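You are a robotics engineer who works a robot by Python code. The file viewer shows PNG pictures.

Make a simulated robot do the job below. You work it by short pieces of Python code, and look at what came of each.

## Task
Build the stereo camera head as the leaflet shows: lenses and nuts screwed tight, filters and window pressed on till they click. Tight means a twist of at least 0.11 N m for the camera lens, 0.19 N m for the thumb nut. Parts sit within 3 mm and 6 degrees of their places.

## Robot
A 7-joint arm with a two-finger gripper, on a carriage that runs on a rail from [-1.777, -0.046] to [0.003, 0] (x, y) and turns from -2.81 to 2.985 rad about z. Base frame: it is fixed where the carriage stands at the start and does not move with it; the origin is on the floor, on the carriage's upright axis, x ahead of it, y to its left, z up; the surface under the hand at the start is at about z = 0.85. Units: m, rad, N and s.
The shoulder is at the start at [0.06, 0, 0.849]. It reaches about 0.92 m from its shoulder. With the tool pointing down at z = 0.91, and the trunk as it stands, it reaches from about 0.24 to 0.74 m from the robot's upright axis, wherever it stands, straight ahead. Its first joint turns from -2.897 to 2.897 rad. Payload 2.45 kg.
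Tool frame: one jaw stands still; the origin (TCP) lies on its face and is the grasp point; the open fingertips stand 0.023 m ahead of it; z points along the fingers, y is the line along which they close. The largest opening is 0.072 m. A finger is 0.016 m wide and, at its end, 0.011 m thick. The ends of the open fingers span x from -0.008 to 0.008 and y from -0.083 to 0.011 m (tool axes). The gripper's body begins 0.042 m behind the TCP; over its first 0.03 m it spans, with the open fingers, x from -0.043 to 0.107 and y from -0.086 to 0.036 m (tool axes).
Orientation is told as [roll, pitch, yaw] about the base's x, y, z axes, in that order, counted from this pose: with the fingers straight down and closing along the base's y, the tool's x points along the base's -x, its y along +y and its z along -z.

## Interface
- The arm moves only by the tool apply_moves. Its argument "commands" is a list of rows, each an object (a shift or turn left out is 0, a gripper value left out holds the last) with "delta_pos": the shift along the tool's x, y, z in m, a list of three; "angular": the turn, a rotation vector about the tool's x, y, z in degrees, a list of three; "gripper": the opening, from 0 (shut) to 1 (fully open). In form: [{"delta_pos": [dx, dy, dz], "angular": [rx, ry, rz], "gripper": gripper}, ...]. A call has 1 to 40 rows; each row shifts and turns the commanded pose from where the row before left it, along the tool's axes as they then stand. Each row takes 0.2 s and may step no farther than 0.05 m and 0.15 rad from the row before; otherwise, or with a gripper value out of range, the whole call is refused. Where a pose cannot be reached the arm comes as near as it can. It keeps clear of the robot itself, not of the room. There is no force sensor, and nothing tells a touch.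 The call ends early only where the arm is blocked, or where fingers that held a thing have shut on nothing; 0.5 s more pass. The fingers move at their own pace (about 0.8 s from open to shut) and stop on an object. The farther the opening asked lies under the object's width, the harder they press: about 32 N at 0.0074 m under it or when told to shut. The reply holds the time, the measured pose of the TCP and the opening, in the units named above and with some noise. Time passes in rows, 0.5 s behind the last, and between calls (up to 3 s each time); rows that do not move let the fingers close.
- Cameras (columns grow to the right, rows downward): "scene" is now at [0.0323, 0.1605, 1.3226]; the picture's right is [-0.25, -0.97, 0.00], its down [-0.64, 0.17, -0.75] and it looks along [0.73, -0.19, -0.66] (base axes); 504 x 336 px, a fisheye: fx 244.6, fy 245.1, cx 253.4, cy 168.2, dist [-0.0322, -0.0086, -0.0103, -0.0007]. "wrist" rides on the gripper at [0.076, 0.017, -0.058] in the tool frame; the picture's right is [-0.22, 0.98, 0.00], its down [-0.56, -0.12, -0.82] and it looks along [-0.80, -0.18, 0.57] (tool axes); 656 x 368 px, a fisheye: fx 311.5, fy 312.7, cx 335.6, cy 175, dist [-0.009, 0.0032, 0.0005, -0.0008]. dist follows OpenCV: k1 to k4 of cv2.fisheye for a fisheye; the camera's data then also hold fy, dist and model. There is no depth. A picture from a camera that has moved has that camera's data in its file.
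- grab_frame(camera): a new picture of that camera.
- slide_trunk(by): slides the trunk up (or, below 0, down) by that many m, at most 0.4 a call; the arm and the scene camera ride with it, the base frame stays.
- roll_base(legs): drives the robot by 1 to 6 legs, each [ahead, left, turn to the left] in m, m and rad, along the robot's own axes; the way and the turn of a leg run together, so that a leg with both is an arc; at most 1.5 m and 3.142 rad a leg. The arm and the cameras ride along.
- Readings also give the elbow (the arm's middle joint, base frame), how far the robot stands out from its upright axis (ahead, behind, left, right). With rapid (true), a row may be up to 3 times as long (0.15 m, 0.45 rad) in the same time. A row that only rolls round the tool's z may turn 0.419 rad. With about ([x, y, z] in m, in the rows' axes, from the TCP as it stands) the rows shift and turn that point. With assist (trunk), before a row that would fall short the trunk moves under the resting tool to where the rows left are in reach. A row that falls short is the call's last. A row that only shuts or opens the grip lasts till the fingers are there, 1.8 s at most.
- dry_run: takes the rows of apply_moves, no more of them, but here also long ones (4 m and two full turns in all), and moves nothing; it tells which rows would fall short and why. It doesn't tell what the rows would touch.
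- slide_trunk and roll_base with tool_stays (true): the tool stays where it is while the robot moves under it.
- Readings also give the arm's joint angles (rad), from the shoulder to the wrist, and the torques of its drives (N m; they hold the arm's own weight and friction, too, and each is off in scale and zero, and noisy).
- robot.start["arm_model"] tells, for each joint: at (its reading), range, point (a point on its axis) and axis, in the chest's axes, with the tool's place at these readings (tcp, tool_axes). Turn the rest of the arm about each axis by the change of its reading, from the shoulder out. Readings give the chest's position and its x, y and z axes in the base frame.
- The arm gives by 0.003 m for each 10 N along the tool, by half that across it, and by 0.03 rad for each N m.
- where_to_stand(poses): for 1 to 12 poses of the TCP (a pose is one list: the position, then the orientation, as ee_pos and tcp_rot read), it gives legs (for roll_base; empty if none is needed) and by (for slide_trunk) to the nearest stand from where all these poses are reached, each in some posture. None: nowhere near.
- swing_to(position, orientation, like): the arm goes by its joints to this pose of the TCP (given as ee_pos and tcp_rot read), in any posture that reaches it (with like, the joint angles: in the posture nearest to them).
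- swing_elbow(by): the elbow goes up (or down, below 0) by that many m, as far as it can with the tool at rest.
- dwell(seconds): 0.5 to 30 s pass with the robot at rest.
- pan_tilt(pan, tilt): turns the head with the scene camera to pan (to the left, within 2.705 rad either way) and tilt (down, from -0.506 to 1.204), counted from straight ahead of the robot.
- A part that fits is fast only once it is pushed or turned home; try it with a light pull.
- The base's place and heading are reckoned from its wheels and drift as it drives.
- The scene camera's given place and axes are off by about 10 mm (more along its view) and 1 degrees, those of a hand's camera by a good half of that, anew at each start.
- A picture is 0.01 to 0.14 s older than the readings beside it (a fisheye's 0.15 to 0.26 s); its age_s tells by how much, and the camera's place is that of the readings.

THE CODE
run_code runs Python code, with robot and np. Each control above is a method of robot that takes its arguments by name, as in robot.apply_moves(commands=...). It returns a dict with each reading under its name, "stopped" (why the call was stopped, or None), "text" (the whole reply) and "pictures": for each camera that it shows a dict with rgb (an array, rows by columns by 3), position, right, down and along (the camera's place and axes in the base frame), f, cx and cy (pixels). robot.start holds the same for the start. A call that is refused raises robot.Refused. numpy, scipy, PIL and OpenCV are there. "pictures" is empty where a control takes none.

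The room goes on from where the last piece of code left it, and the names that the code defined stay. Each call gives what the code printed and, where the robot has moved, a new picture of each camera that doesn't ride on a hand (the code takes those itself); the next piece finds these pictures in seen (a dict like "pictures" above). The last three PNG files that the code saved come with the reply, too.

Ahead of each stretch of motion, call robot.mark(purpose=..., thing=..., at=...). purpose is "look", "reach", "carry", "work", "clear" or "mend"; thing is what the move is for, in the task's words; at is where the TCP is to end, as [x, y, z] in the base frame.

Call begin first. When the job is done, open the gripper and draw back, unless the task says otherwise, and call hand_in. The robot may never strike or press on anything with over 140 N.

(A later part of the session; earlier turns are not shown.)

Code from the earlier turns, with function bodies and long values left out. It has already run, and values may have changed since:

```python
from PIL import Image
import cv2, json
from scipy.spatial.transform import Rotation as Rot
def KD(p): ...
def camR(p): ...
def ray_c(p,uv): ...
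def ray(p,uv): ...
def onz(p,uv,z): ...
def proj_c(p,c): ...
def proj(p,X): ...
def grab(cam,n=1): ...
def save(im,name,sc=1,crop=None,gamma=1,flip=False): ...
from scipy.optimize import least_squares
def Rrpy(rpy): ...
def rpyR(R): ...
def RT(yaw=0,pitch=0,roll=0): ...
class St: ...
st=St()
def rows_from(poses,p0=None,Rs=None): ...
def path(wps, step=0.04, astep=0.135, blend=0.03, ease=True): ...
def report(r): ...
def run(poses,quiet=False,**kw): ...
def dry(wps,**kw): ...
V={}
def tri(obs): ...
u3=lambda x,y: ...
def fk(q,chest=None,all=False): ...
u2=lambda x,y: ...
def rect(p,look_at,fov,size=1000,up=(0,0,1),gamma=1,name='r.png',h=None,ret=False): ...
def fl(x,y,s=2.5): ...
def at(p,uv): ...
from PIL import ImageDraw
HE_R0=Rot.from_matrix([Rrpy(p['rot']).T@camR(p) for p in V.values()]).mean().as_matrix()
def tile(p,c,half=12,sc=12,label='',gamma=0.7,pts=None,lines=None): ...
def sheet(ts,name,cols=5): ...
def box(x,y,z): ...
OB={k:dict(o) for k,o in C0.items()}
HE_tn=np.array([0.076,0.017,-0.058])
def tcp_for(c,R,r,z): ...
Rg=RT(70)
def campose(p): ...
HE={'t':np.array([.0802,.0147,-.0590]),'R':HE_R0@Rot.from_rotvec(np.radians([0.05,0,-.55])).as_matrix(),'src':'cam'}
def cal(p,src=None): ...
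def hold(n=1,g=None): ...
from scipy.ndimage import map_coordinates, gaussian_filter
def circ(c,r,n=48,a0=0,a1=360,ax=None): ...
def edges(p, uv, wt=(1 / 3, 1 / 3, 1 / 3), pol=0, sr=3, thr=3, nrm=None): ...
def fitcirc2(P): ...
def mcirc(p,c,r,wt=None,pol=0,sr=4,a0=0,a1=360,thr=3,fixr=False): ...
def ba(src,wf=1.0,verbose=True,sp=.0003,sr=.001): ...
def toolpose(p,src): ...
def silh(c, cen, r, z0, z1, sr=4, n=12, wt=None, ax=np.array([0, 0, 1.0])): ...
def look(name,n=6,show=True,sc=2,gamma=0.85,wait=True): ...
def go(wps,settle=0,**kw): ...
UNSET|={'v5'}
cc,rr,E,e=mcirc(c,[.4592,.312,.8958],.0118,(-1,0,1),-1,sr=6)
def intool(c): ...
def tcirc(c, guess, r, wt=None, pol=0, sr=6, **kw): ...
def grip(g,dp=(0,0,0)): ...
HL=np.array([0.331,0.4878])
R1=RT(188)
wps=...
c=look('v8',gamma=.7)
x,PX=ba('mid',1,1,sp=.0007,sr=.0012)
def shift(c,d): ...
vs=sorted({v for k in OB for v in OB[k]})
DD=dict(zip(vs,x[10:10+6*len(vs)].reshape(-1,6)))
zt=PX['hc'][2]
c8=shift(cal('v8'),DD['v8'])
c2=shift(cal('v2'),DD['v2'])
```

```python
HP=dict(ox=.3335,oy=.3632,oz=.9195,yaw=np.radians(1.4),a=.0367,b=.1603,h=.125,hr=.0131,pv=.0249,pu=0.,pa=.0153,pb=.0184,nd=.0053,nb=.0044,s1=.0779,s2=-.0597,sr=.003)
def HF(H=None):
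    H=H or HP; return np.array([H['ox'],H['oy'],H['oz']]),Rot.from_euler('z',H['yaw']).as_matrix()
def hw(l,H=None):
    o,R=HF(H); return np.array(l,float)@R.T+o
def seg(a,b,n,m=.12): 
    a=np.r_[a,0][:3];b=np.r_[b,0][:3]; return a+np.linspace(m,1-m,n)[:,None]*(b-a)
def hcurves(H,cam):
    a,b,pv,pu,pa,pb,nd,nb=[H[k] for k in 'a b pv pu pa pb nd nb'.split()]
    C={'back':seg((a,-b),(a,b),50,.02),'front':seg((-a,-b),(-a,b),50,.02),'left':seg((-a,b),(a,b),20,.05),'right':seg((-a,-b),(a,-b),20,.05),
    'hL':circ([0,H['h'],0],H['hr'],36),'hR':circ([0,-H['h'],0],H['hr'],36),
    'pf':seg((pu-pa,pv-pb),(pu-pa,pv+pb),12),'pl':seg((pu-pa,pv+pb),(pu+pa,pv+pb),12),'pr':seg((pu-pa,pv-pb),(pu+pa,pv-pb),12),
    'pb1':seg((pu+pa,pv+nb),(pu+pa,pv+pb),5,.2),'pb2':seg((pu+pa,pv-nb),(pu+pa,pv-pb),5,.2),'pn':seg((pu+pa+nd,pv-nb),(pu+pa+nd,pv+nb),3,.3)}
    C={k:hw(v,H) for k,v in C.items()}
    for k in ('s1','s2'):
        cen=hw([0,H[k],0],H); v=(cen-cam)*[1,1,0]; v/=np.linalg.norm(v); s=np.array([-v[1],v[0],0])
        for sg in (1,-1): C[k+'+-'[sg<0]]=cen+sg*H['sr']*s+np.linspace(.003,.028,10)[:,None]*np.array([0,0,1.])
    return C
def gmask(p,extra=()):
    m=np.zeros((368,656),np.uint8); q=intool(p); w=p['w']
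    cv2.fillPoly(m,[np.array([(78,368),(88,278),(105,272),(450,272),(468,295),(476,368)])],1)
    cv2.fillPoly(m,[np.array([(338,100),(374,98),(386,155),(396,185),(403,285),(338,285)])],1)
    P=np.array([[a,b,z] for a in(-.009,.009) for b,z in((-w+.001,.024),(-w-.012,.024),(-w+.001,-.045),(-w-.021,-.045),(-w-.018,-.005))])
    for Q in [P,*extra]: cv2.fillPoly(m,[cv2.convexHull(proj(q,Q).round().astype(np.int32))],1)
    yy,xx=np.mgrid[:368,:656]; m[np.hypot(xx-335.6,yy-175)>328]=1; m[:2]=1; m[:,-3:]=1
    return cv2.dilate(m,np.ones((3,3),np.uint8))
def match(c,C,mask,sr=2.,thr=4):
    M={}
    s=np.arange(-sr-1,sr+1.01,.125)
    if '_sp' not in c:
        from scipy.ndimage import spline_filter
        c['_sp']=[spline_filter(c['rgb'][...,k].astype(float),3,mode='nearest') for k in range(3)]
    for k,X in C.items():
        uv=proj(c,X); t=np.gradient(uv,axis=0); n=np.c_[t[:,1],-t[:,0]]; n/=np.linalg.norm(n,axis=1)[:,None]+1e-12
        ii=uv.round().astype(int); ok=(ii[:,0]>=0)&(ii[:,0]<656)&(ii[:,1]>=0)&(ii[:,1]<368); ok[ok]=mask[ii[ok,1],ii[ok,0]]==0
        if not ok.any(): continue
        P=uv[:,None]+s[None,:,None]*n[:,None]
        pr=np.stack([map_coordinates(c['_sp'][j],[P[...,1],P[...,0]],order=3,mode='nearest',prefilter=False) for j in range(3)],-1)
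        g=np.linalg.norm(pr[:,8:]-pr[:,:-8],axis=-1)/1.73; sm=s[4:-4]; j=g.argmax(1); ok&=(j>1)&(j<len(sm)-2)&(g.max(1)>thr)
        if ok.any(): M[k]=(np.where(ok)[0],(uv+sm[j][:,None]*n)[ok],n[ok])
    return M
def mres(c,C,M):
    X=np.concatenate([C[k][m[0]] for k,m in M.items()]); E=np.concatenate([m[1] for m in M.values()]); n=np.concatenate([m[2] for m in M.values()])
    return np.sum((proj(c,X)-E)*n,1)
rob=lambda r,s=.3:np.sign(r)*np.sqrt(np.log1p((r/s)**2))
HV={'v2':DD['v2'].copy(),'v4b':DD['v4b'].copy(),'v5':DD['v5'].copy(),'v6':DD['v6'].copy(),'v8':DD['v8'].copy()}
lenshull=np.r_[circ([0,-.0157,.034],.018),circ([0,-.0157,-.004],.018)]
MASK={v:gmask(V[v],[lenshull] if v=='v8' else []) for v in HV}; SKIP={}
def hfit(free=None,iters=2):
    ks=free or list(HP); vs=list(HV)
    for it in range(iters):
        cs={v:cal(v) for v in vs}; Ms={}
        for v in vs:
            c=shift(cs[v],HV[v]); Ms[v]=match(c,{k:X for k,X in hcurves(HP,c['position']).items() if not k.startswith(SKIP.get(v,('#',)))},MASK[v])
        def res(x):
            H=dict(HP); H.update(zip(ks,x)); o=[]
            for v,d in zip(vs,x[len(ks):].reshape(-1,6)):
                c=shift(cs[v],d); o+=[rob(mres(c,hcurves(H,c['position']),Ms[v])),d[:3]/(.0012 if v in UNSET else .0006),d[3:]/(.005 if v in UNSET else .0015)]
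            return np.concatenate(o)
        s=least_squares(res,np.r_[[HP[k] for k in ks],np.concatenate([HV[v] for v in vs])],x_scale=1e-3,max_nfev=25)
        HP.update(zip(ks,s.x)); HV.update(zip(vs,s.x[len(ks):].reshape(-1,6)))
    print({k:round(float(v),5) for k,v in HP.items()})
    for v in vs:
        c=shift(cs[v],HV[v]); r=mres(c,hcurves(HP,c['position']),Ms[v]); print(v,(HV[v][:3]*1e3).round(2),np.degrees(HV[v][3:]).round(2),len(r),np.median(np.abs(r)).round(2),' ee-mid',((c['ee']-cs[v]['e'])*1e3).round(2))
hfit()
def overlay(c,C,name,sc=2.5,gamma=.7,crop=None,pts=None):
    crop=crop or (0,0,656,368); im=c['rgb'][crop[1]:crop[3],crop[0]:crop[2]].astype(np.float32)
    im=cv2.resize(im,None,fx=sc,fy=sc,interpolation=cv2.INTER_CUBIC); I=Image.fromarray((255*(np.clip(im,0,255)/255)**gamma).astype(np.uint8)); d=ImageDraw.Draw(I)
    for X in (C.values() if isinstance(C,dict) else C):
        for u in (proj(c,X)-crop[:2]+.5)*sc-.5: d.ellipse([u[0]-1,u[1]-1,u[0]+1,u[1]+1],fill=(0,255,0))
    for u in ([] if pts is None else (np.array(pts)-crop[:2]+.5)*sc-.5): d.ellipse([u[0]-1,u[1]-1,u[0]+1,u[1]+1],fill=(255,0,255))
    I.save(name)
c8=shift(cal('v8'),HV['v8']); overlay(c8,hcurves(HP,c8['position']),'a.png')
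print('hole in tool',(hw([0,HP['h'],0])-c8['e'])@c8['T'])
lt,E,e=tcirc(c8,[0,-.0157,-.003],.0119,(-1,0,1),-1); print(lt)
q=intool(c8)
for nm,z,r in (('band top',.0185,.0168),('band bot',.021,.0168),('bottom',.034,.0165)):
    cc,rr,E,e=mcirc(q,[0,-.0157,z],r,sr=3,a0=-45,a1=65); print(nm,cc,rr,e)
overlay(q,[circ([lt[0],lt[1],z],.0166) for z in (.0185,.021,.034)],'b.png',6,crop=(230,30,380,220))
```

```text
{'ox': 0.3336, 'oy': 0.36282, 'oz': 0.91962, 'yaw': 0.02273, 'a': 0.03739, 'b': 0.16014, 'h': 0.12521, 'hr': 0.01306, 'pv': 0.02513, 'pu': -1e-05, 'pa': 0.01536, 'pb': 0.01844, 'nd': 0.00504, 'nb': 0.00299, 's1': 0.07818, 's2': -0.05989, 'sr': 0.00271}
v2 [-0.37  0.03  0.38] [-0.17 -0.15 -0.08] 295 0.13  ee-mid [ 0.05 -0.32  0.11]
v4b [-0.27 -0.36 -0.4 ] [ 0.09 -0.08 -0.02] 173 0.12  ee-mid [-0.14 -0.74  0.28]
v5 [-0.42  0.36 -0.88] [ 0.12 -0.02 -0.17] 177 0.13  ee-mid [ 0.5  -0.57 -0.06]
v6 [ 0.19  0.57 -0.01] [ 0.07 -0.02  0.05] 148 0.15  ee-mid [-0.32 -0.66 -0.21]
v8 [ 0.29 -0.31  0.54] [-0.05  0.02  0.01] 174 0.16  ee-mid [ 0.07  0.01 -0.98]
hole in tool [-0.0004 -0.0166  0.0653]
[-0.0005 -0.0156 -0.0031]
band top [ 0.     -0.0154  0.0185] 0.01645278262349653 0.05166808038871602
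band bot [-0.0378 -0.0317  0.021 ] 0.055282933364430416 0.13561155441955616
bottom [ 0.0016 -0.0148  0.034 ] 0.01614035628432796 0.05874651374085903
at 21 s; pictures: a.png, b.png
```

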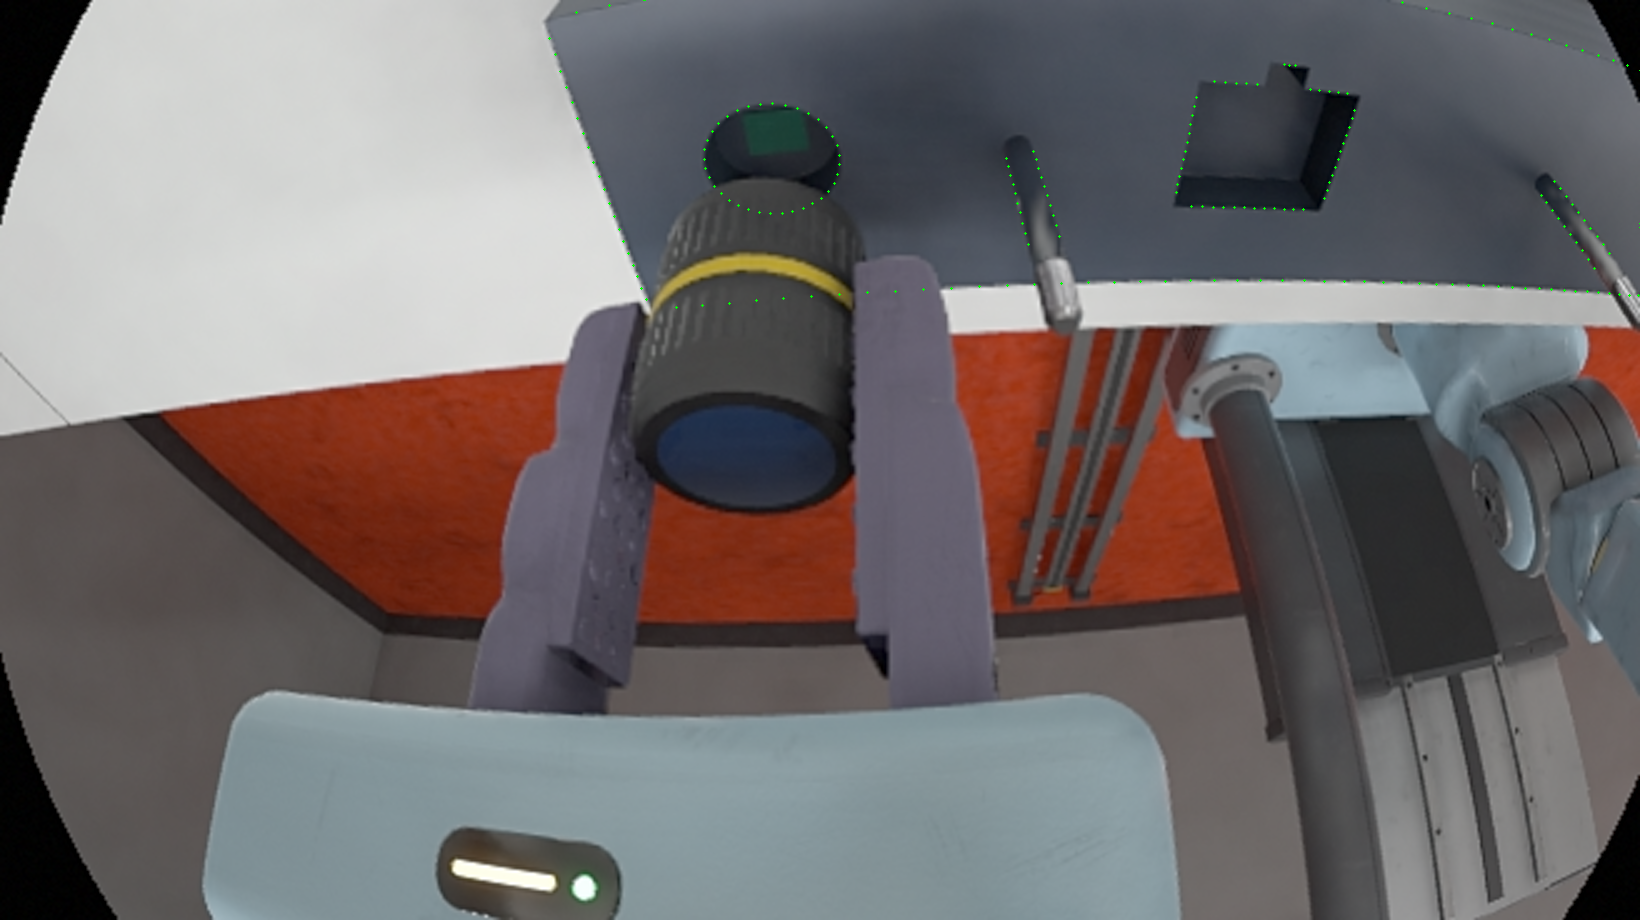

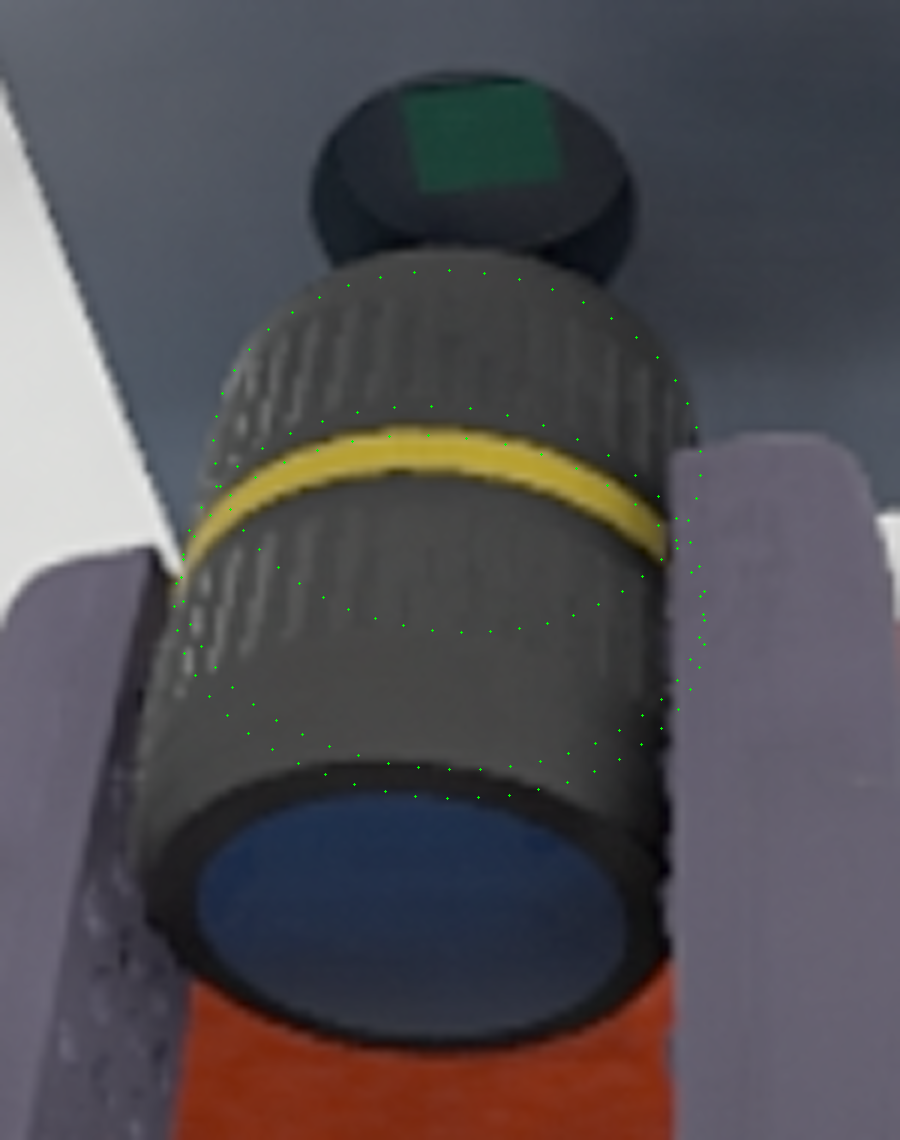

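```python
HP['nb']=.0044
def loc(v,extra=(),skip=('#',),curves=None,show=None,d0=None,mask=None):
    c0=cal(v,'cam'); mask=gmask(V[v],extra) if mask is None else mask; MASK[v]=mask; SKIP[v]=skip; d=np.zeros(6) if d0 is None else d0
    C={k:X for k,X in hcurves(HP,c0['position']).items() if not k.startswith(skip)}
    if curves: C.update(curves)
    match(c0,{},mask)
    for sr,sc in ((5,1.5),(2.5,.6),(1.5,.3)):
        M=match(shift(c0,d),C,mask,sr)
        s=least_squares(lambda d:np.r_[rob(mres(shift(c0,d),C,M),sc),d[:3]/.0008,d[3:]/.0012],d,x_scale=1e-3); d=s.x
    c=shift(c0,d); r=mres(c,C,M); sd=np.sqrt(np.diag(np.linalg.inv(s.jac.T@s.jac)))
    print(' loc: true-cam',(d[:3]*1e3).round(2),np.degrees(d[3:]).round(2),'n',len(r),'med',np.median(np.abs(r)).round(2),'sd',(sd[:3]*1e3).round(2),'| true-cmd',((c['e']-V[v]['cmd'][0])*1e3).round(2))
    if show: overlay(c,C,show,2)
    st.c=c; st.dc=d[:3].copy(); return c
def off(c,ptool,target):
    d=c['e']+c['T']@np.array(ptool)-target; print(' offset mm',(d*1e3).round(2),'tilt',np.degrees(c['T'][:2,2]).round(2)); return d
c=loc('v8',[lenshull])
HLp=hw([0,HP['h'],0]); LT=np.array([-.0003,-.0156,.0433])
for dz in (.008,.009,.010,.011,.012): print(dz,mcirc(c,HLp-[0,0,dz],.013,a0=110,a1=250,sr=3,thr=1,fixr=True)[0]-HLp)
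d=off(c,LT,HLp)
go([(st.p-d+[0,0,.0025],R1)],step=.015); look('v9',show=False); c=loc('v9',[lenshull],show='a.png'); d=off(c,LT,HLp)
```

```text
loc: true-cam [ 0.31 -0.29 -0.43] [-0.03  0.03 -0.08] n 173 med 0.14 sd [0.08 0.05 0.06] | true-cmd [ 0.39 -0.76 -0.07]
0.008 [ 0.0026 -0.0005 -0.008 ]
0.009 [ 0.0019 -0.0004 -0.009 ]
0.01 [ 0.0012 -0.0002 -0.01  ]
0.011 [ 0.0004 -0.     -0.011 ]
0.012 [-0.0004  0.0002 -0.012 ]
 offset mm [ 0.28 -1.04 22.03] tilt [-0.14  0.06]
t 22.2 pos [0.3328 0.4722 0.9646] rpy [  -0.17   -0.29 -172.23] w 0.0314 | err mm [-0.1 -1.1 -0.9] deg [ 0.13  0.31 -0.23] stop None
   q [-0.473, 0.663, 1.028, 1.342, -1.089, 1.731, -2.339] tau [0.14, -28.36, 6.81, -10.4, 0.11, -0.07, 0.17]
v9 ee-cmd [-0.1 -1.  -0.7] cam-cmd [-1.7 -0.   0. ] rot [ 0.16  0.22 -0.16] w 0.0314 tau [-0.46, -28.63, 6.3, -11.08, -0.03, 0.02, 0.09]
 loc: true-cam [ 2.29 -0.6  -0.49] [-0.08  0.04 -0.07] n 165 med 0.15 sd [0.05 0.05 0.05] | true-cmd [ 0.63 -0.61 -0.45]
 offset mm [0.24 0.19 2.13] tilt [-0.17  0.12]
at 23 s; pictures: scene, a.png
```

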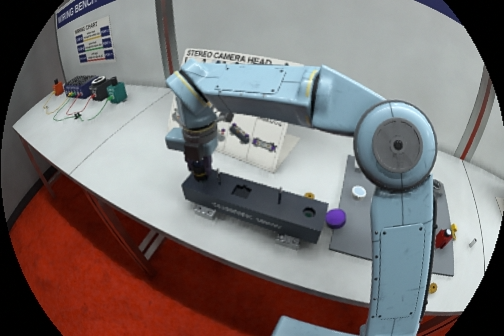

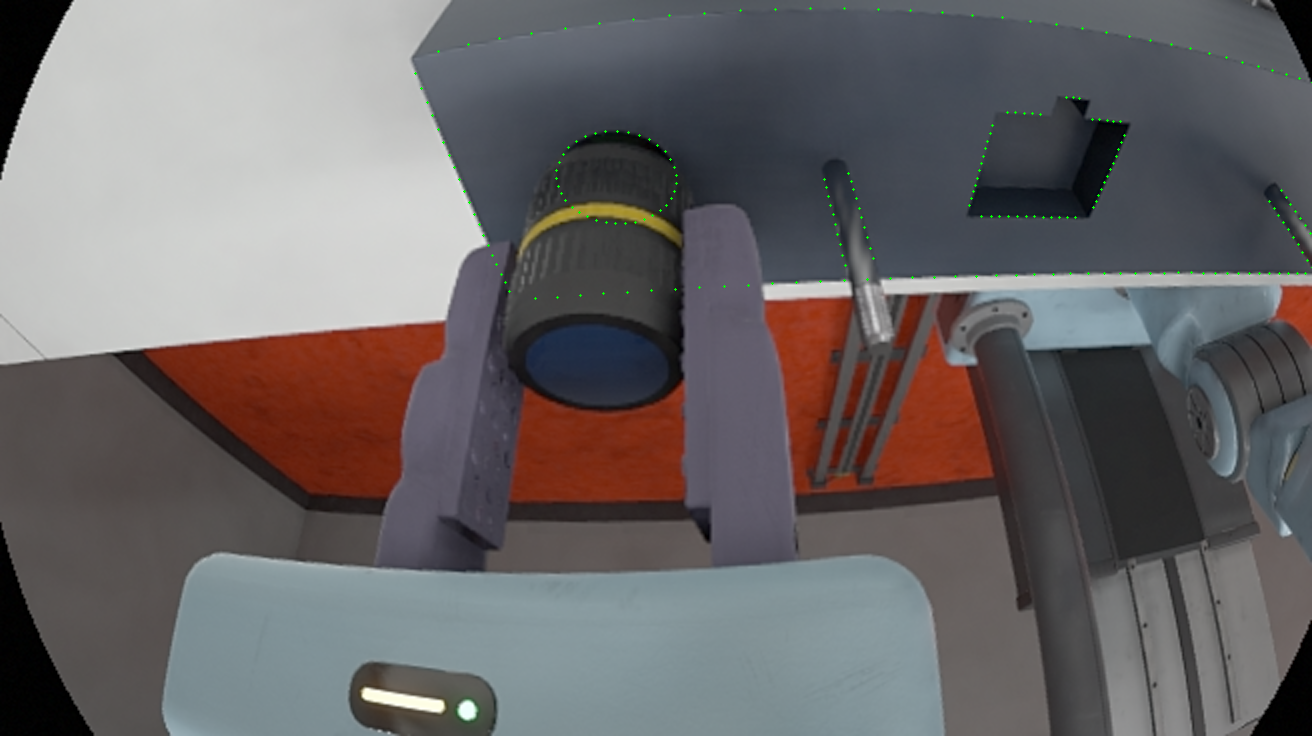

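```python
def toolpose(p,src):
    if src=='ee': return p['ee'],Rrpy(p['rot'])
    R=camR(p)@HE_R0.T; e=p['position']-R@HE_tn
    if src=='cam': return e,R
    Rm=Rot.from_matrix([R,Rrpy(p['rot'])]).mean().as_matrix()
    if src=='best' and 'cmd' in p: return (e+p['ee'])*.27+p['cmd'][0]*.46,Rm
    return (e+p['ee'])/2,Rm
def loc(v,extra=(),skip=('#',),curves=None,show=None,d0=None,mask=None,src='mid'):
    c0=cal(v,src); mask=gmask(V[v],extra) if mask is None else mask; MASK[v]=mask; SKIP[v]=skip
    C={k:X for k,X in hcurves(HP,c0['position']).items() if not k.startswith(skip)}
    if curves: C.update(curves)
    match(c0,{},mask); best=None
    for d in [np.zeros(6),np.r_[V[v]['cmd'][0]-c0['e'],0,0,0],np.r_[(V[v]['cmd'][0]-c0['e'])[:2],0,0,0,0]]:
        try:
            for sr,sc in ((5,1.5),(2.5,.6),(1.5,.3)):
                M=match(shift(c0,d),C,mask,sr)
                s=least_squares(lambda d:np.r_[rob(mres(shift(c0,d),C,M),sc),d[:3]/.001,d[3:]/.001],d,x_scale=1e-3); d=s.x
        except ValueError: continue
        r=mres(shift(c0,d),C,M); score=np.sum(np.abs(r)<.4)
        if best is None or score>best[0]: best=(score,d,r,s)
    score,d,r,s=best
    c=shift(c0,d); sd=np.sqrt(np.diag(np.linalg.inv(s.jac.T@s.jac)))
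    print(' loc: corr',(d[:3]*1e3).round(2),np.degrees(d[3:]).round(2),'n',score,len(r),'med',np.median(np.abs(r)).round(2),'sd',(sd[:3]*1e3).round(2),'| true-cmd',((c['e']-V[v]['cmd'][0])*1e3).round(2))
    if show: overlay(c,C,show,2)
    st.c=c; LC[v]=c; return c
LC={}
go([(st.p+[-.0002,-.0002,-.007],R1)],step=.004); look('v10',show=False); c=loc('v10',[lenshull],show='a.png'); d=off(c,LT,HLp); print(tcirc(c,[0,-.0157,-.003],.0119,(-1,0,1),-1)[::2])
```

```text
t 23.6 pos [0.3335 0.4727 0.9592] rpy [  -0.17   -0.06 -172.12] w 0.0314 | err mm [ 0.8 -0.4  0.7] deg [ 0.16  0.08 -0.12] stop None
   q [-0.471, 0.667, 1.028, 1.354, -1.087, 1.714, -2.325] tau [-1.26, -26.93, 6.11, -9.95, 0.11, -0.17, -0.01]
v10 ee-cmd [ 0.8 -0.4  0.7] cam-cmd [-0.6  0.   1.6] rot [ 0.15  0.11 -0.05] w 0.0314 tau [-0.86, -26.6, 6.48, -9.54, 0.18, -0.07, 0.1]
 loc: corr [ 1.1  -0.45  0.12] [-0.05  0.01 -0.16] n 125 144 med 0.17 sd [0.05 0.05 0.05] | true-cmd [ 1.21 -0.63  1.31]
 offset mm [ 0.66 -0.04 -3.11] tilt [-0.12  0.1 ]
(array([ 0.0055, -0.0132, -0.0081]), np.float64(0.18495002484748313))
at 24 s; pictures: scene, a.png
```

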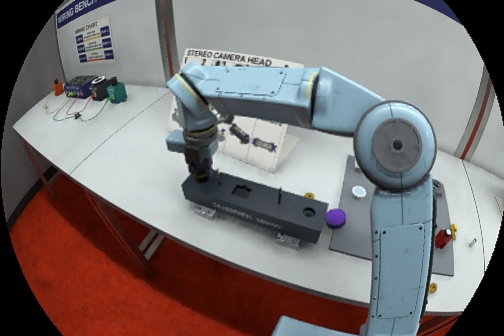

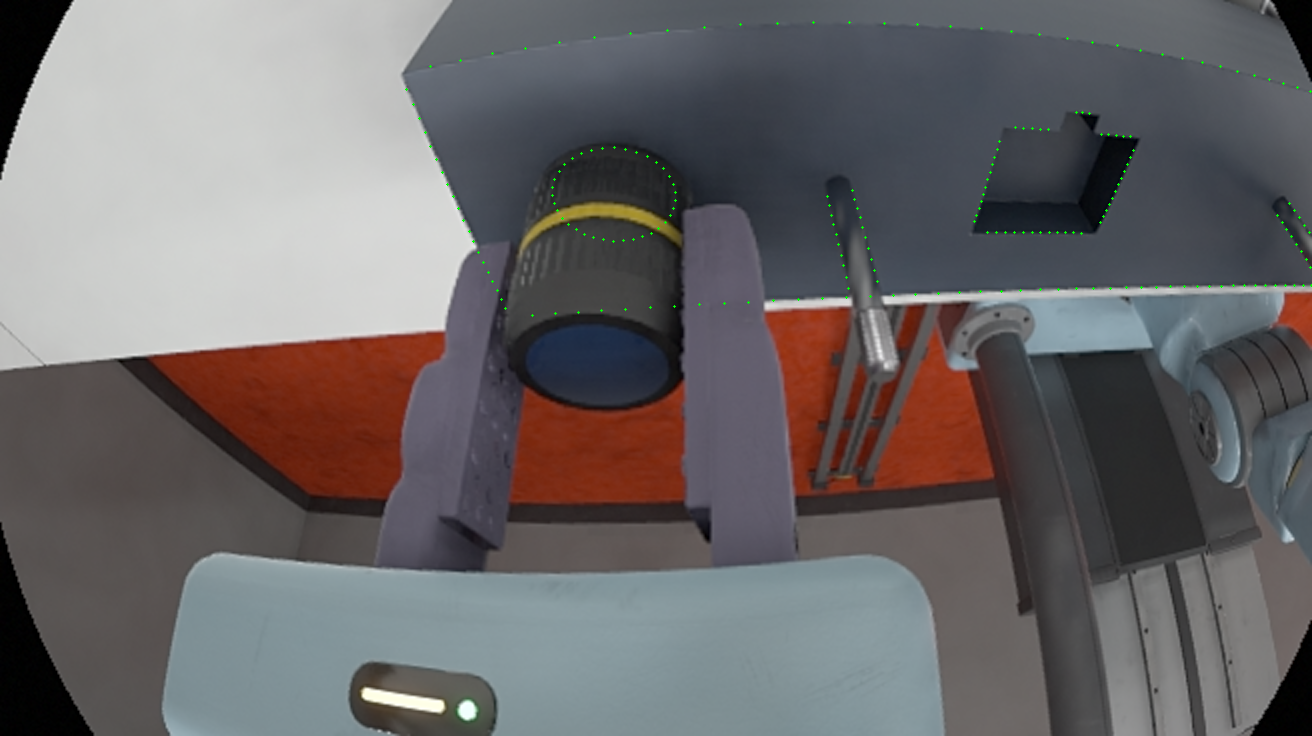

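```python
def turn(deg,about,dz=0,rate=15,g=None,quiet=False):
    # deg>0: clockwise from above (about the tool's +z)
    n=int(np.ceil(abs(deg)/rate)); a=np.array([about[0],about[1],0.])
    rows=[{'angular':[0,0,deg/n]} for i in range(n)]
    if dz:
        for r_ in rows: r_['delta_pos']=[0,0,dz/n]
    if g is not None: rows[0]['gripper']=g
    r=robot.apply_moves(commands=rows,about=[float(x) for x in a])
    if g is not None: st.g=g
    A=st.p+st.R@(a+[0,0,dz]); st.R=st.R@Rot.from_euler('z',deg,degrees=True).as_matrix(); st.p=A-st.R@a; st.r=r
    st.log.append(({k:v for k,v in r.items() if k!='pictures'},st.p.copy(),st.R.copy()))
    if not quiet or r['stopped']: report(r)
    if r['stopped']: print(r['text'])
    return r
robot.mark(purpose='work',thing='camera lens',at=list(st.p))
try: turn(90,LT,dz=.0005,g=.029/.072)
except robot.Refused as e:
    print('refused',e); turn(90,LT,g=.029/.072)
look('v11',show=False); c=loc('v11',[lenshull],show='a.png'); d=off(c,LT,HLp); print(tcirc(c,[0,-.0157,-.003],.0119,None,0,2)[::2])
```

```text
refused row 1 steps farther than a row can; nothing moved
Traceback (most recent call last):
  File "code29", line 19, in <module>
    print('refused',e); turn(90,LT,g=.029/.072)
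                        ~~~~^^^^^^^^^^^^^^^^^^^
  File "code29", line 9, in turn
    r=robot.apply_moves(commands=rows,about=[float(x) for x in a])
Refused: row 1 steps farther than a row can; nothing moved
at 24 s; pictures: scene
```

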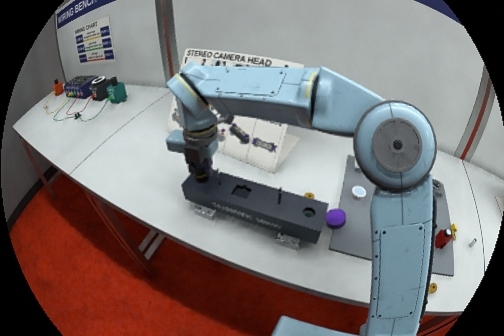

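```python
def turn(deg,about,dz=0,rate=8.5,g=None,quiet=False):
    n=int(np.ceil(abs(deg)/rate)); a=np.array([about[0],about[1],0.])
    rows=[{'angular':[0,0,deg/n],'delta_pos':[0,0,dz/n]} for i in range(n)]
    if g is not None: rows[0]['gripper']=g
    kw={'rapid':True} if abs(deg/n)>8.55 else {}
    r=robot.apply_moves(commands=rows,about=[float(x) for x in a],**kw)
    if g is not None: st.g=g
    A=st.p+st.R@(a+[0,0,dz]); st.R=st.R@Rot.from_euler('z',deg,degrees=True).as_matrix(); st.p=A-st.R@a; st.r=r
    st.log.append(({k:v for k,v in r.items() if k!='pictures'},st.p.copy(),st.R.copy()))
    if not quiet or r['stopped']: report(r)
    if r['stopped']: print(r['text'])
    return r
turn(85,LT,dz=.0005,g=.029/.072)
look('v11',show=False); c=loc('v11',[lenshull],show='a.png'); d=off(c,LT,HLp); print(tcirc(c,[0,-.0157,-.003],.0119,None,0,2)[::2])
```

```text
t 26.6 pos [0.3149 0.4821 0.9595] rpy [ -0.06   0.   103.3 ] w 0.032 | err mm [-0.2 -2.6  1.5] deg [ 0.01 -0.06  0.3 ] stop None
   q [-0.62, 0.586, 0.787, 1.351, -0.902, 1.637, -0.89] tau [-1.24, -24.49, 3.53, -11.24, -0.22, -0.49, 0.07]
v11 ee-cmd [-0.2 -2.5  1.5] cam-cmd [-0.6 -0.2  1.5] rot [ 0.04 -0.04 -0.02] w 0.032 tau [-0.64, -24.59, 3.83, -10.91, -0.27, -0.59, 0.12]
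 loc: corr [0.76 0.23 0.04] [ 0.   -0.01  0.01] n 27 29 med 0.14 sd [0.06 0.18 0.09] | true-cmd [ 0.36 -1.11  1.55]
 offset mm [-0.12 -0.58 -3.39] tilt [0.04 0.04]
(array([-0.0004, -0.0157, -0.0032]), np.float64(0.09052559403551798))
at 27 s; pictures: scene, a.png
```

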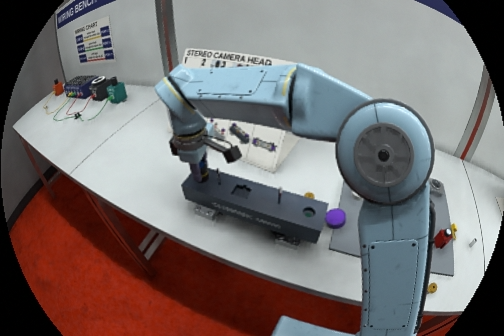

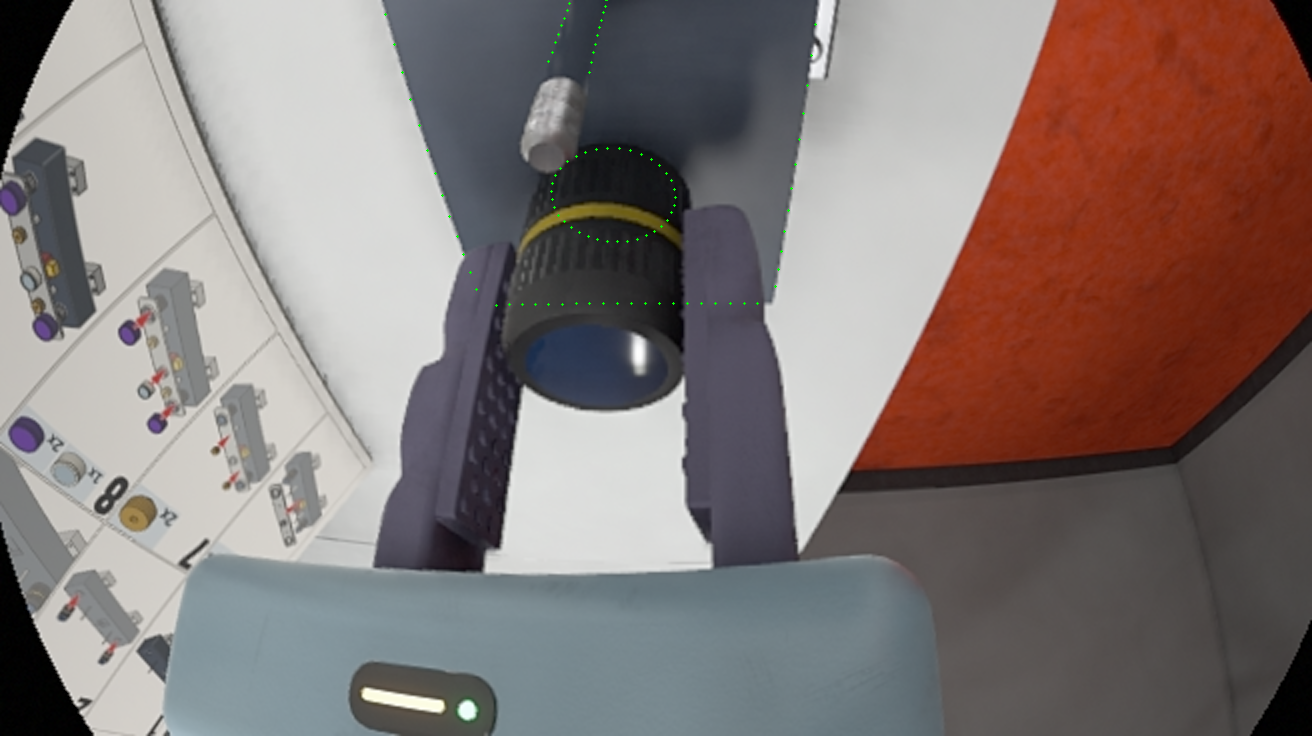

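```python
def lenschk(name,tgt,show='a.png'):
    look(name,show=False); c=loc(name,[lenshull],show=show); t=tcirc(c,st.lt,.0119,None,0,2); st.lt=t[0]; print(' lens top in tool',t[0]*1e3,round(t[2],2)); d=off(c,t[0]+[0,0,.0463],tgt); return c
st.lt=np.array([-.0004,-.0157,-.003])
turn(102,LT,dz=.0003); c=lenschk('v12',HLp)
```

```text
t 29.9 pos [0.3288 0.5035 0.959 ] rpy [-0.06 -0.11  0.86] w 0.032 | err mm [-0.9 -0.6  1.3] deg [-0.06 -0.12 -0.14] stop None
   q [-0.817, 0.59, 0.468, 1.232, -0.757, 1.649, 0.754] tau [0.38, -26.01, 1.78, -10.95, -0.11, -0.11, 0.06]
v12 ee-cmd [-0.9 -0.6  1.3] cam-cmd [-1.2  1.1  2. ] rot [-0.12 -0.09 -0.17] w 0.032 tau [0.78, -26.62, 1.95, -10.51, -0.27, -0.23, 0.1]
 loc: corr [ 0.68 -0.32 -0.07] [-0.04 -0.02  0.06] n 194 227 med 0.13 sd [0.05 0.03 0.08] | true-cmd [-0.34 -0.07  1.58]
 lens top in tool [ -0.8307 -15.8421  -2.9009] 0.09
 offset mm [-0.26  0.08 -3.73] tilt [ 0.11 -0.15]
at 30 s; pictures: scene, a.png
```

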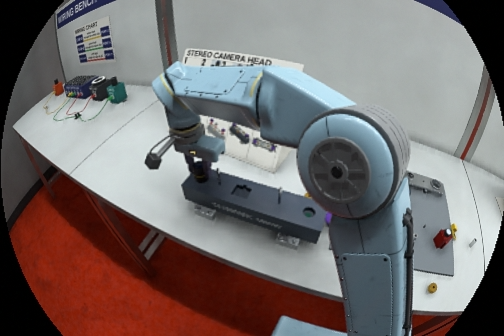

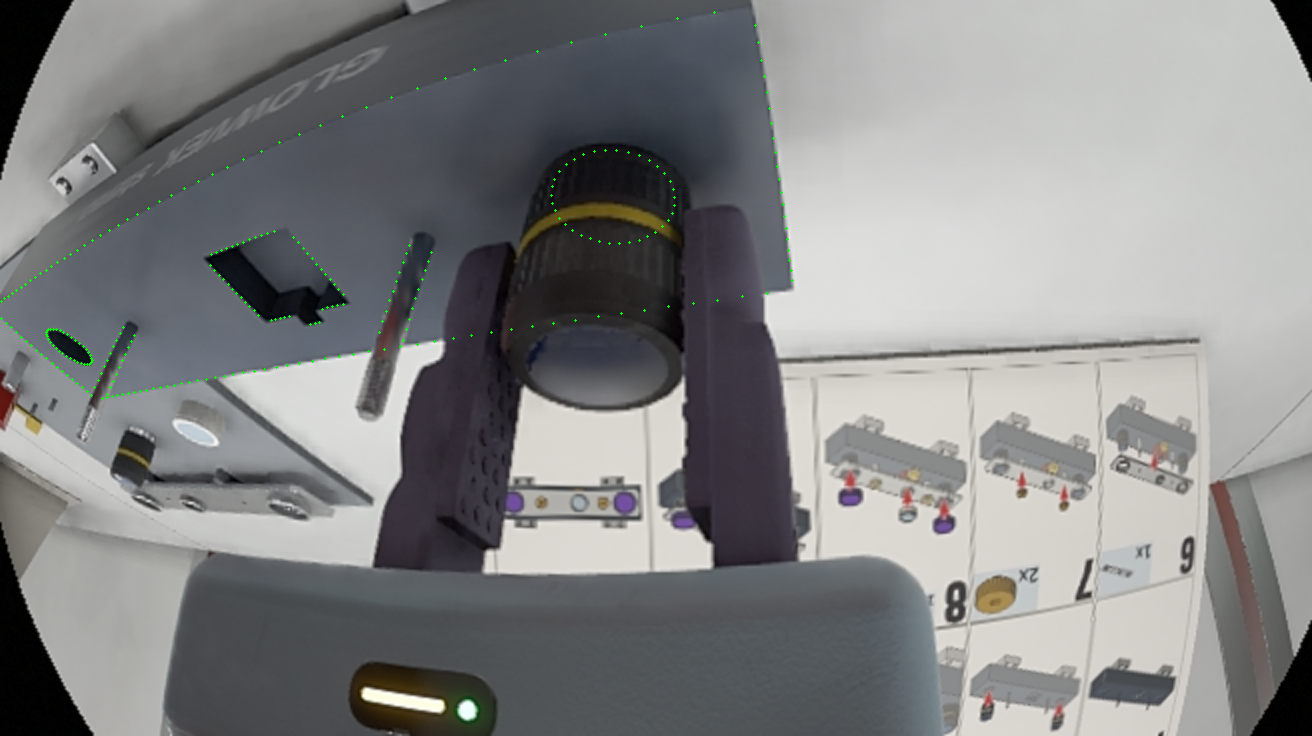

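```python
turn(127.5,LT,dz=.0002); c=lenschk('v13',HLp); print(st.r['text'])
```

```text
t 33.7 pos [0.344  0.4795 0.9595] rpy [  -0.06   -0.06 -126.39] w 0.032 | err mm [1. 0. 2.] deg [-0.01  0.08  0.11] stop None
   q [-1.028, 0.515, 0.012, 1.304, -0.473, 1.578, 2.782] tau [-2.37, -28.04, 0.88, -10.53, 0.64, 0.33, 0.12]
v13 ee-cmd [1.  0.  2.1] cam-cmd [-0.6  0.3  2. ] rot [ 0.01  0.11 -0.05] w 0.032 tau [-2.08, -28.03, 1.62, -10.51, 0.57, 0.33, 0.11]
 loc: corr [ 1.16 -0.34 -0.42] [-0.03  0.05 -0.07] n 195 218 med 0.14 sd [0.05 0.03 0.08] | true-cmd [ 1.4  -0.18  1.67]
 lens top in tool [ -0.45   -15.7235  -3.128 ] 0.06
 offset mm [ 0.6   0.3  -3.62] tilt [-0.16 -0.02]
time_s: 34.2
ee_pos: [0.344, 0.4795, 0.9596]
tcp_rot: [-0.001, -0.001, -2.208]
grip_width: 0.032
joint angles: [-1.028, 0.515, 0.012, 1.304, -0.473, 1.578, 2.784]
joint torques: [-2.08, -28.03, 1.62, -10.51, 0.57, 0.33, 0.11]
elbow: [0.178, 0.2009, 1.1827]
trunk travel left (down, up): [-0.332, 0.258]
robot x, y, heading: [0.0004, -0.0032, -0.001]
stands out: [0.432, 1.99, 0.557, 0.218]
chest position: [-0.0001, 0.0004, 0.8482]
chest axes: [[1.0, 0.0, -0.0001], [0.0, 1.0, 0.0002], [0.0001, -0.0002, 1.0]]
head pan, tilt: [0.421, 0.749]
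at 34 s; pictures: scene, a.png
```

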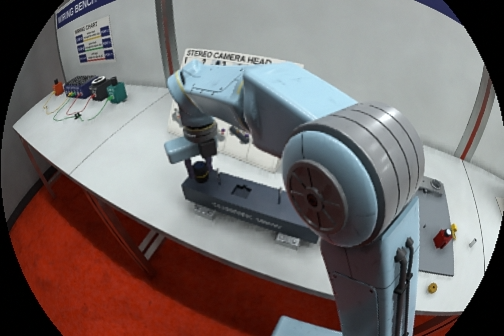

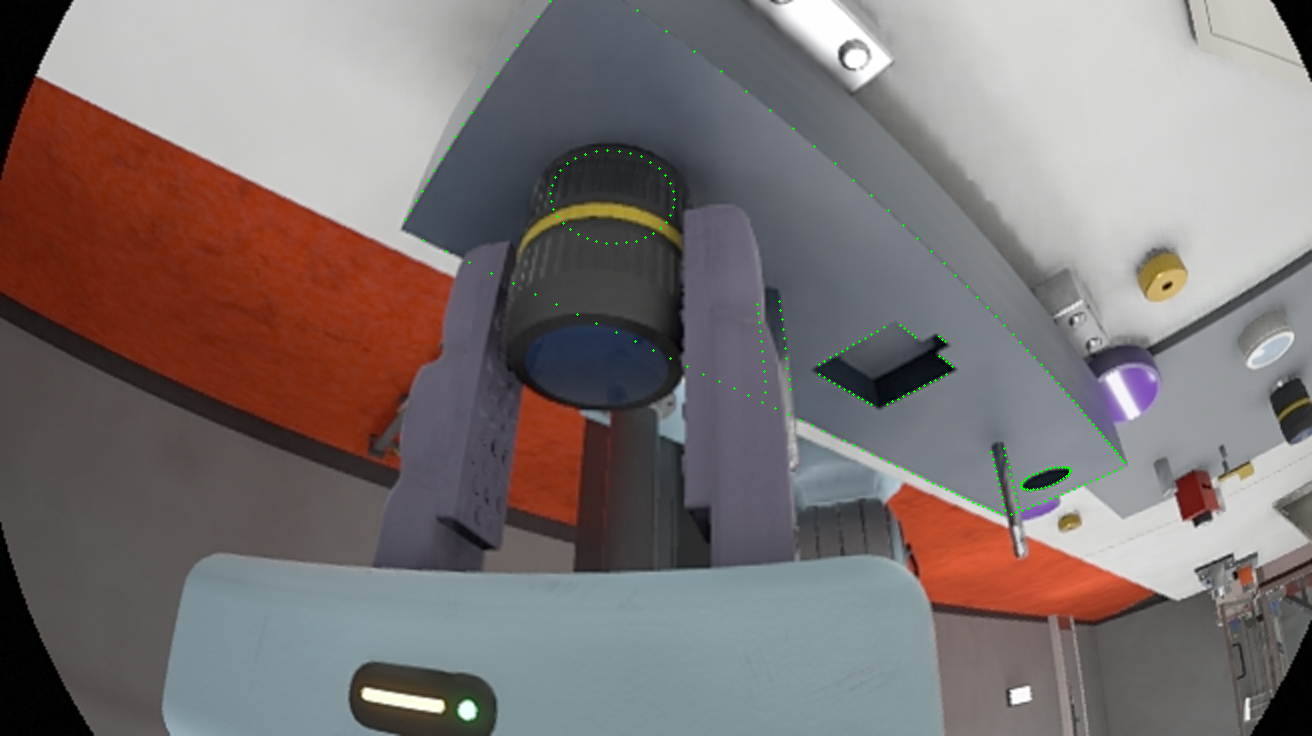

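```python
go([(st.p+[0,0,.0035],None)],step=.004); c=lenschk('v14',HLp,None)
```

```text
t 34.5 pos [0.344  0.4796 0.9596] rpy [  -0.06   -0.06 -126.51] w 0.032 | err mm [ 1.   0.1 -1.4] deg [-0.01  0.08 -0.01] stop None
   q [-1.028, 0.513, 0.012, 1.306, -0.473, 1.578, 2.784] tau [-0.93, -34.28, 0.75, -12.62, 0.43, 0.48, 0.05]
v14 ee-cmd [ 1.   0.  -1.4] cam-cmd [-0.6  0.3 -1.5] rot [ 0.01  0.1  -0.07] w 0.032 tau [-1.14, -33.09, 0.79, -12.4, 0.36, 0.5, 0.09]
 loc: corr [ 1.16 -0.37 -0.38] [-0.02  0.04 -0.08] n 190 217 med 0.13 sd [0.06 0.03 0.09] | true-cmd [ 1.4  -0.2  -1.79]
 lens top in tool [ -0.4075 -15.7223  -3.1621] 0.05
 offset mm [ 0.64  0.31 -3.55] tilt [-0.14 -0.01]
at 35 s; pictures: scene
```

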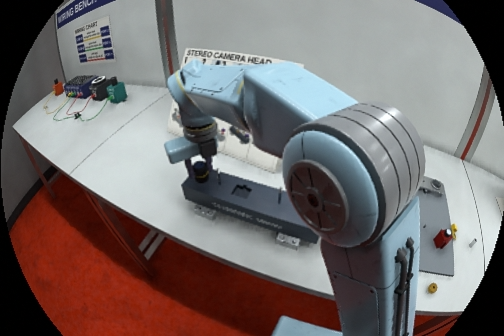

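```python
def rewind(deg,A,r,wopen,wclose,gap=.005,rate=17,ax=0.):
    # open, turn back anticlockwise by deg about the upright axis A (x,y,tcp z), close again
    Rs=st.R.copy(); n=int(np.ceil(deg/rate)); A=np.array(A,float)
    P=lambda R,rr:A+R@np.array([-ax,rr,0])
    ps=[(P(Rs,r+gap*.4),Rs,wopen/.072),(P(Rs,r+gap),Rs,None)]
    w=np.r_[.5,np.ones(n-1),.5]; 
    for a in np.cumsum(w)/w.sum()*deg:
        R=Rs@Rot.from_euler('z',-a,degrees=True).as_matrix(); ps.append((P(R,r+gap),R,None))
    ps+=[(P(R,r+gap*.3),R,None),(P(R,r),R,None),(P(R,r),R,wclose/.072)]
    return run(ps,rapid=True)
AX=np.array([HLp[0]-.0005,HLp[1]+.0004,.9592])
rewind(335,AX,.0158,.043,.029,ax=-.0004)
c=lenschk('v15',HLp,None)
for i in range(2): turn(59.5,LT,dz=.0006 if i==0 else .00015)
```

```text
t 40.5 pos [0.3386 0.4738 0.9597] rpy [   0.17   -0.06 -151.43] w 0.032 | err mm [ 0.5 -0.9  0.5] deg [-0.18 -0.03  0.07] stop None
   q [-0.463, 0.695, 1.065, 1.332, -1.138, 1.751, -2.691] tau [-2.03, -27.82, 7.6, -10.91, 0.22, -0.21, 0.18]
v15 ee-cmd [ 0.5 -0.8  0.5] cam-cmd [0.6 0.6 0.5] rot [-0.18 -0.05  0.12] w 0.032 tau [-1.74, -28.72, 7.57, -10.74, 0.22, -0.44, 0.14]
 loc: corr [ 0.25 -0.23 -0.09] [-0.02  0.05 -0.04] n 195 225 med 0.14 sd [0.07 0.04 0.06] | true-cmd [ 0.77 -0.34  0.41]
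 lens top in tool [  0.0118 -15.6628  -2.8341] 0.08
 offset mm [ 0.67 -0.03 -3.52] tilt [-0.  -0.2]
t 42.8 pos [0.3223 0.4734 0.9602] rpy [  0.11   0.   148.85] w 0.032 | err mm [-0.4 -1.3  1.6] deg [-0.1   0.06 -0.15] stop None
   q [-0.52, 0.623, 0.937, 1.37, -1.004, 1.672, -1.653] tau [-2.51, -26.62, 5.42, -9.97, 0.16, -0.28, 0.12]
t 44.5 pos [0.3139 0.4875 0.9589] rpy [ 0.06 -0.06 89.44] w 0.032 | err mm [-0.9 -0.6  0.4] deg [ 0.06  0.06 -0.06] stop None
   q [-0.642, 0.59, 0.761, 1.335, -0.892, 1.641, -0.656] tau [-1.44, -26.52, 4.46, -10.9, -0.02, -0.11, 0.08]
at 44 s; pictures: scene
```

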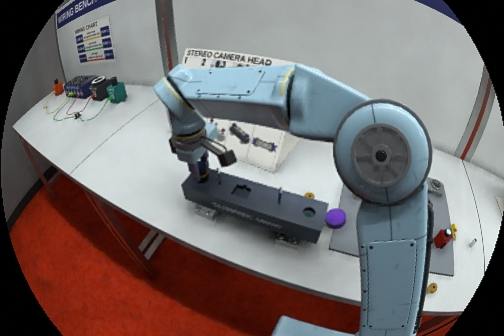

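```python
turn(102,LT,dz=.0003)
if abs(st.r['joint torques'][6]-.1)<.13: turn(119,LT,dz=.0003)
c=lenschk('v16',HLp)
```

```text
t 47.2 pos [0.3329 0.5038 0.9593] rpy [  0.17  -0.06 -12.55] w 0.032 | err mm [-0.6  0.2  1.1] deg [ 0.16 -0.09 -0.05] stop None
   q [-0.843, 0.583, 0.407, 1.227, -0.717, 1.639, 0.962] tau [-1.82, -28.21, 2.88, -10.55, 0.2, 0.4, 0.17]
t 50.4 pos [0.3421 0.4777 0.9589] rpy [   0.06   -0.11 -131.32] w 0.032 | err mm [-0.2 -0.5  1. ] deg [-0.12  0.03  0.18] stop None
   q [-1.045, 0.511, -0.012, 1.311, -0.461, 1.574, 2.862] tau [-2.47, -29.57, 0.96, -12.51, 0.61, -0.18, 0.16]
v16 ee-cmd [-0.2 -0.5  1. ] cam-cmd [-0.5  0.4  1.2] rot [-0.12 -0.08 -0.14] w 0.032 tau [-2.35, -29.11, 1.29, -12.71, 0.61, 0.08, 0.14]
 loc: corr [ 1.35 -0.22 -0.07] [ 0.    0.03 -0.04] n 199 227 med 0.13 sd [0.06 0.03 0.08] | true-cmd [ 1.01 -0.25  1.06]
 lens top in tool [ -0.0164 -15.68    -2.8165] 0.06
 offset mm [ 0.89  0.24 -4.22] tilt [ 0.05 -0.11]
at 51 s; pictures: scene, a.png
```

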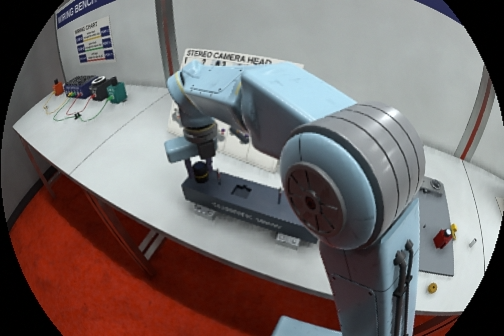

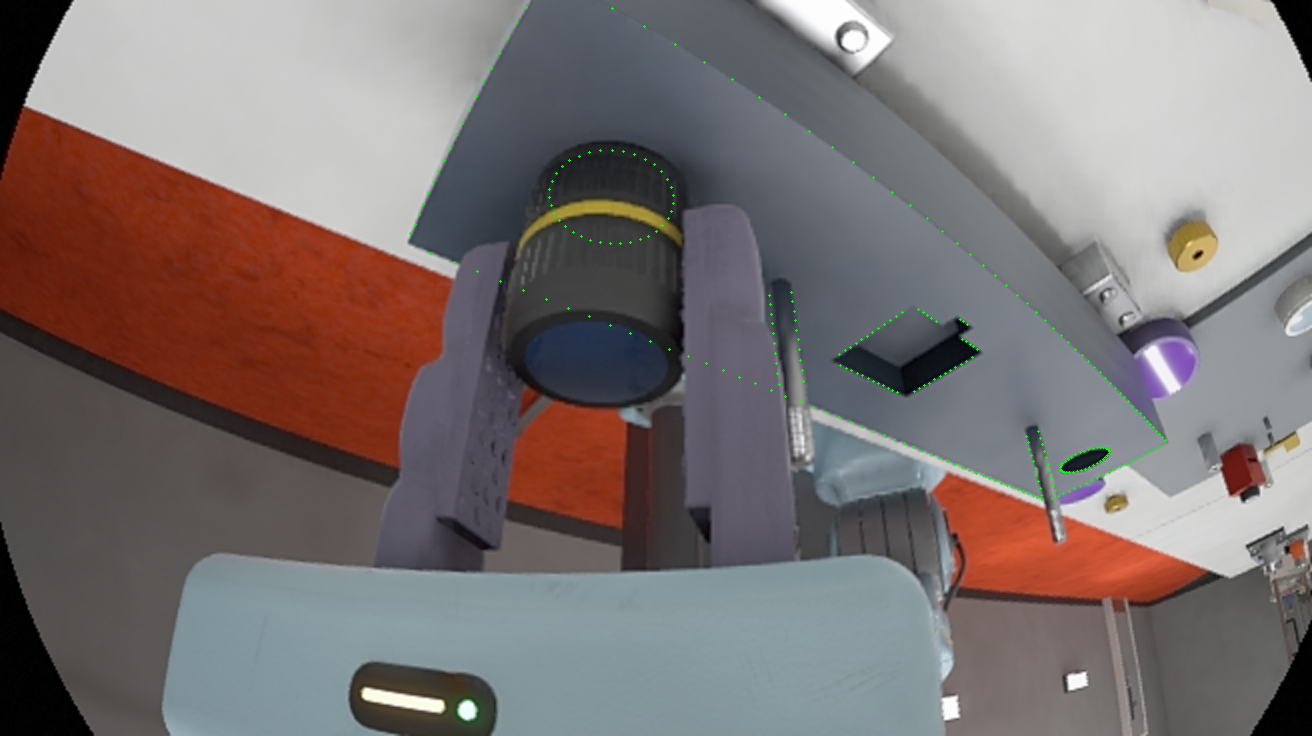

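```python
AX[2]=.9585
rewind(340,AX,.0158,.043,.029,ax=-.0004)
for a in (68,68,68,68,68):
    turn(a,LT,dz=.00018)
    if abs(st.r['joint torques'][6]-.1)>.13: break
c=lenschk('v17',HLp)
```

```text
t 56.3 pos [0.3381 0.4747 0.9594] rpy [  -0.06    0.   -151.32] w 0.032 | err mm [-0.  -0.   0.9] deg [0.05 0.03 0.18] stop None
   q [-0.454, 0.7, 1.079, 1.335, -1.147, 1.749, -2.686] tau [-2.58, -28.15, 7.59, -11.22, 0.13, -0.23, 0.08]
t 58.3 pos [0.3211 0.4739 0.9587] rpy [  0.     0.   140.37] w 0.032 | err mm [ 0.4 -2.1  0.4] deg [ 0.    0.   -0.13] stop None
   q [-0.532, 0.616, 0.92, 1.374, -0.988, 1.662, -1.501] tau [-0.36, -29.36, 6.0, -12.08, -0.03, -0.37, 0.09]
t 60.3 pos [0.3142 0.4923 0.9586] rpy [ 0.11  0.17 72.36] w 0.032 | err mm [-1.3 -0.4  0.5] deg [-0.13  0.16 -0.14] stop None
   q [-0.679, 0.593, 0.714, 1.314, -0.876, 1.646, -0.379] tau [-0.68, -28.57, 3.95, -12.89, -0.29, -0.66, 0.03]
t 62.2 pos [0.3272 0.503  0.9587] rpy [0.06 0.17 4.47] w 0.032 | err mm [-1.7 -0.8  0.7] deg [ 0.04  0.18 -0.03] stop None
   q [-0.801, 0.593, 0.492, 1.237, -0.764, 1.646, 0.702] tau [-0.17, -30.18, 2.43, -13.17, -0.29, -0.17, 0.13]
t 64.2 pos [0.3437 0.4952 0.9584] rpy [ -0.06   0.17 -63.43] w 0.032 | err mm [-0.6 -0.3  0.6] deg [0.13 0.13 0.07] stop None
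   q [-0.915, 0.564, 0.234, 1.237, -0.606, 1.614, 1.765] tau [0.42, -32.91, 0.9, -13.96, 0.0, -0.4, 0.14]
t 66.3 pos [0.3428 0.4776 0.9574] rpy [   0.      0.11 -131.67] w 0.032 | err mm [ 0.5 -0.6 -0.2] deg [ 0.09 -0.08 -0.17] stop None
   q [-1.038, 0.508, -0.003, 1.318, -0.461, 1.566, 2.873] tau [-1.71, -31.72, 1.09, -12.95, 0.51, 0.66, 0.03]
v17 ee-cmd [ 0.5 -0.6 -0.2] cam-cmd [-1.1  0.3  0.4] rot [ 0.08 -0.03 -0.19] w 0.032 tau [-1.75, -32.44, 1.25, -12.55, 0.57, 0.5, 0.09]
 loc: corr [ 1.24 -0.27  0.38] [-0.03  0.02 -0.04] n 197 228 med 0.14 sd [0.05 0.03 0.08] | true-cmd [ 0.93 -0.4   0.46]
 lens top in tool [  0.1104 -15.7267  -2.8444] 0.06
 offset mm [ 0.83  0.35 -5.  ] tilt [0.   0.05]
at 67 s; pictures: scene, a.png
```

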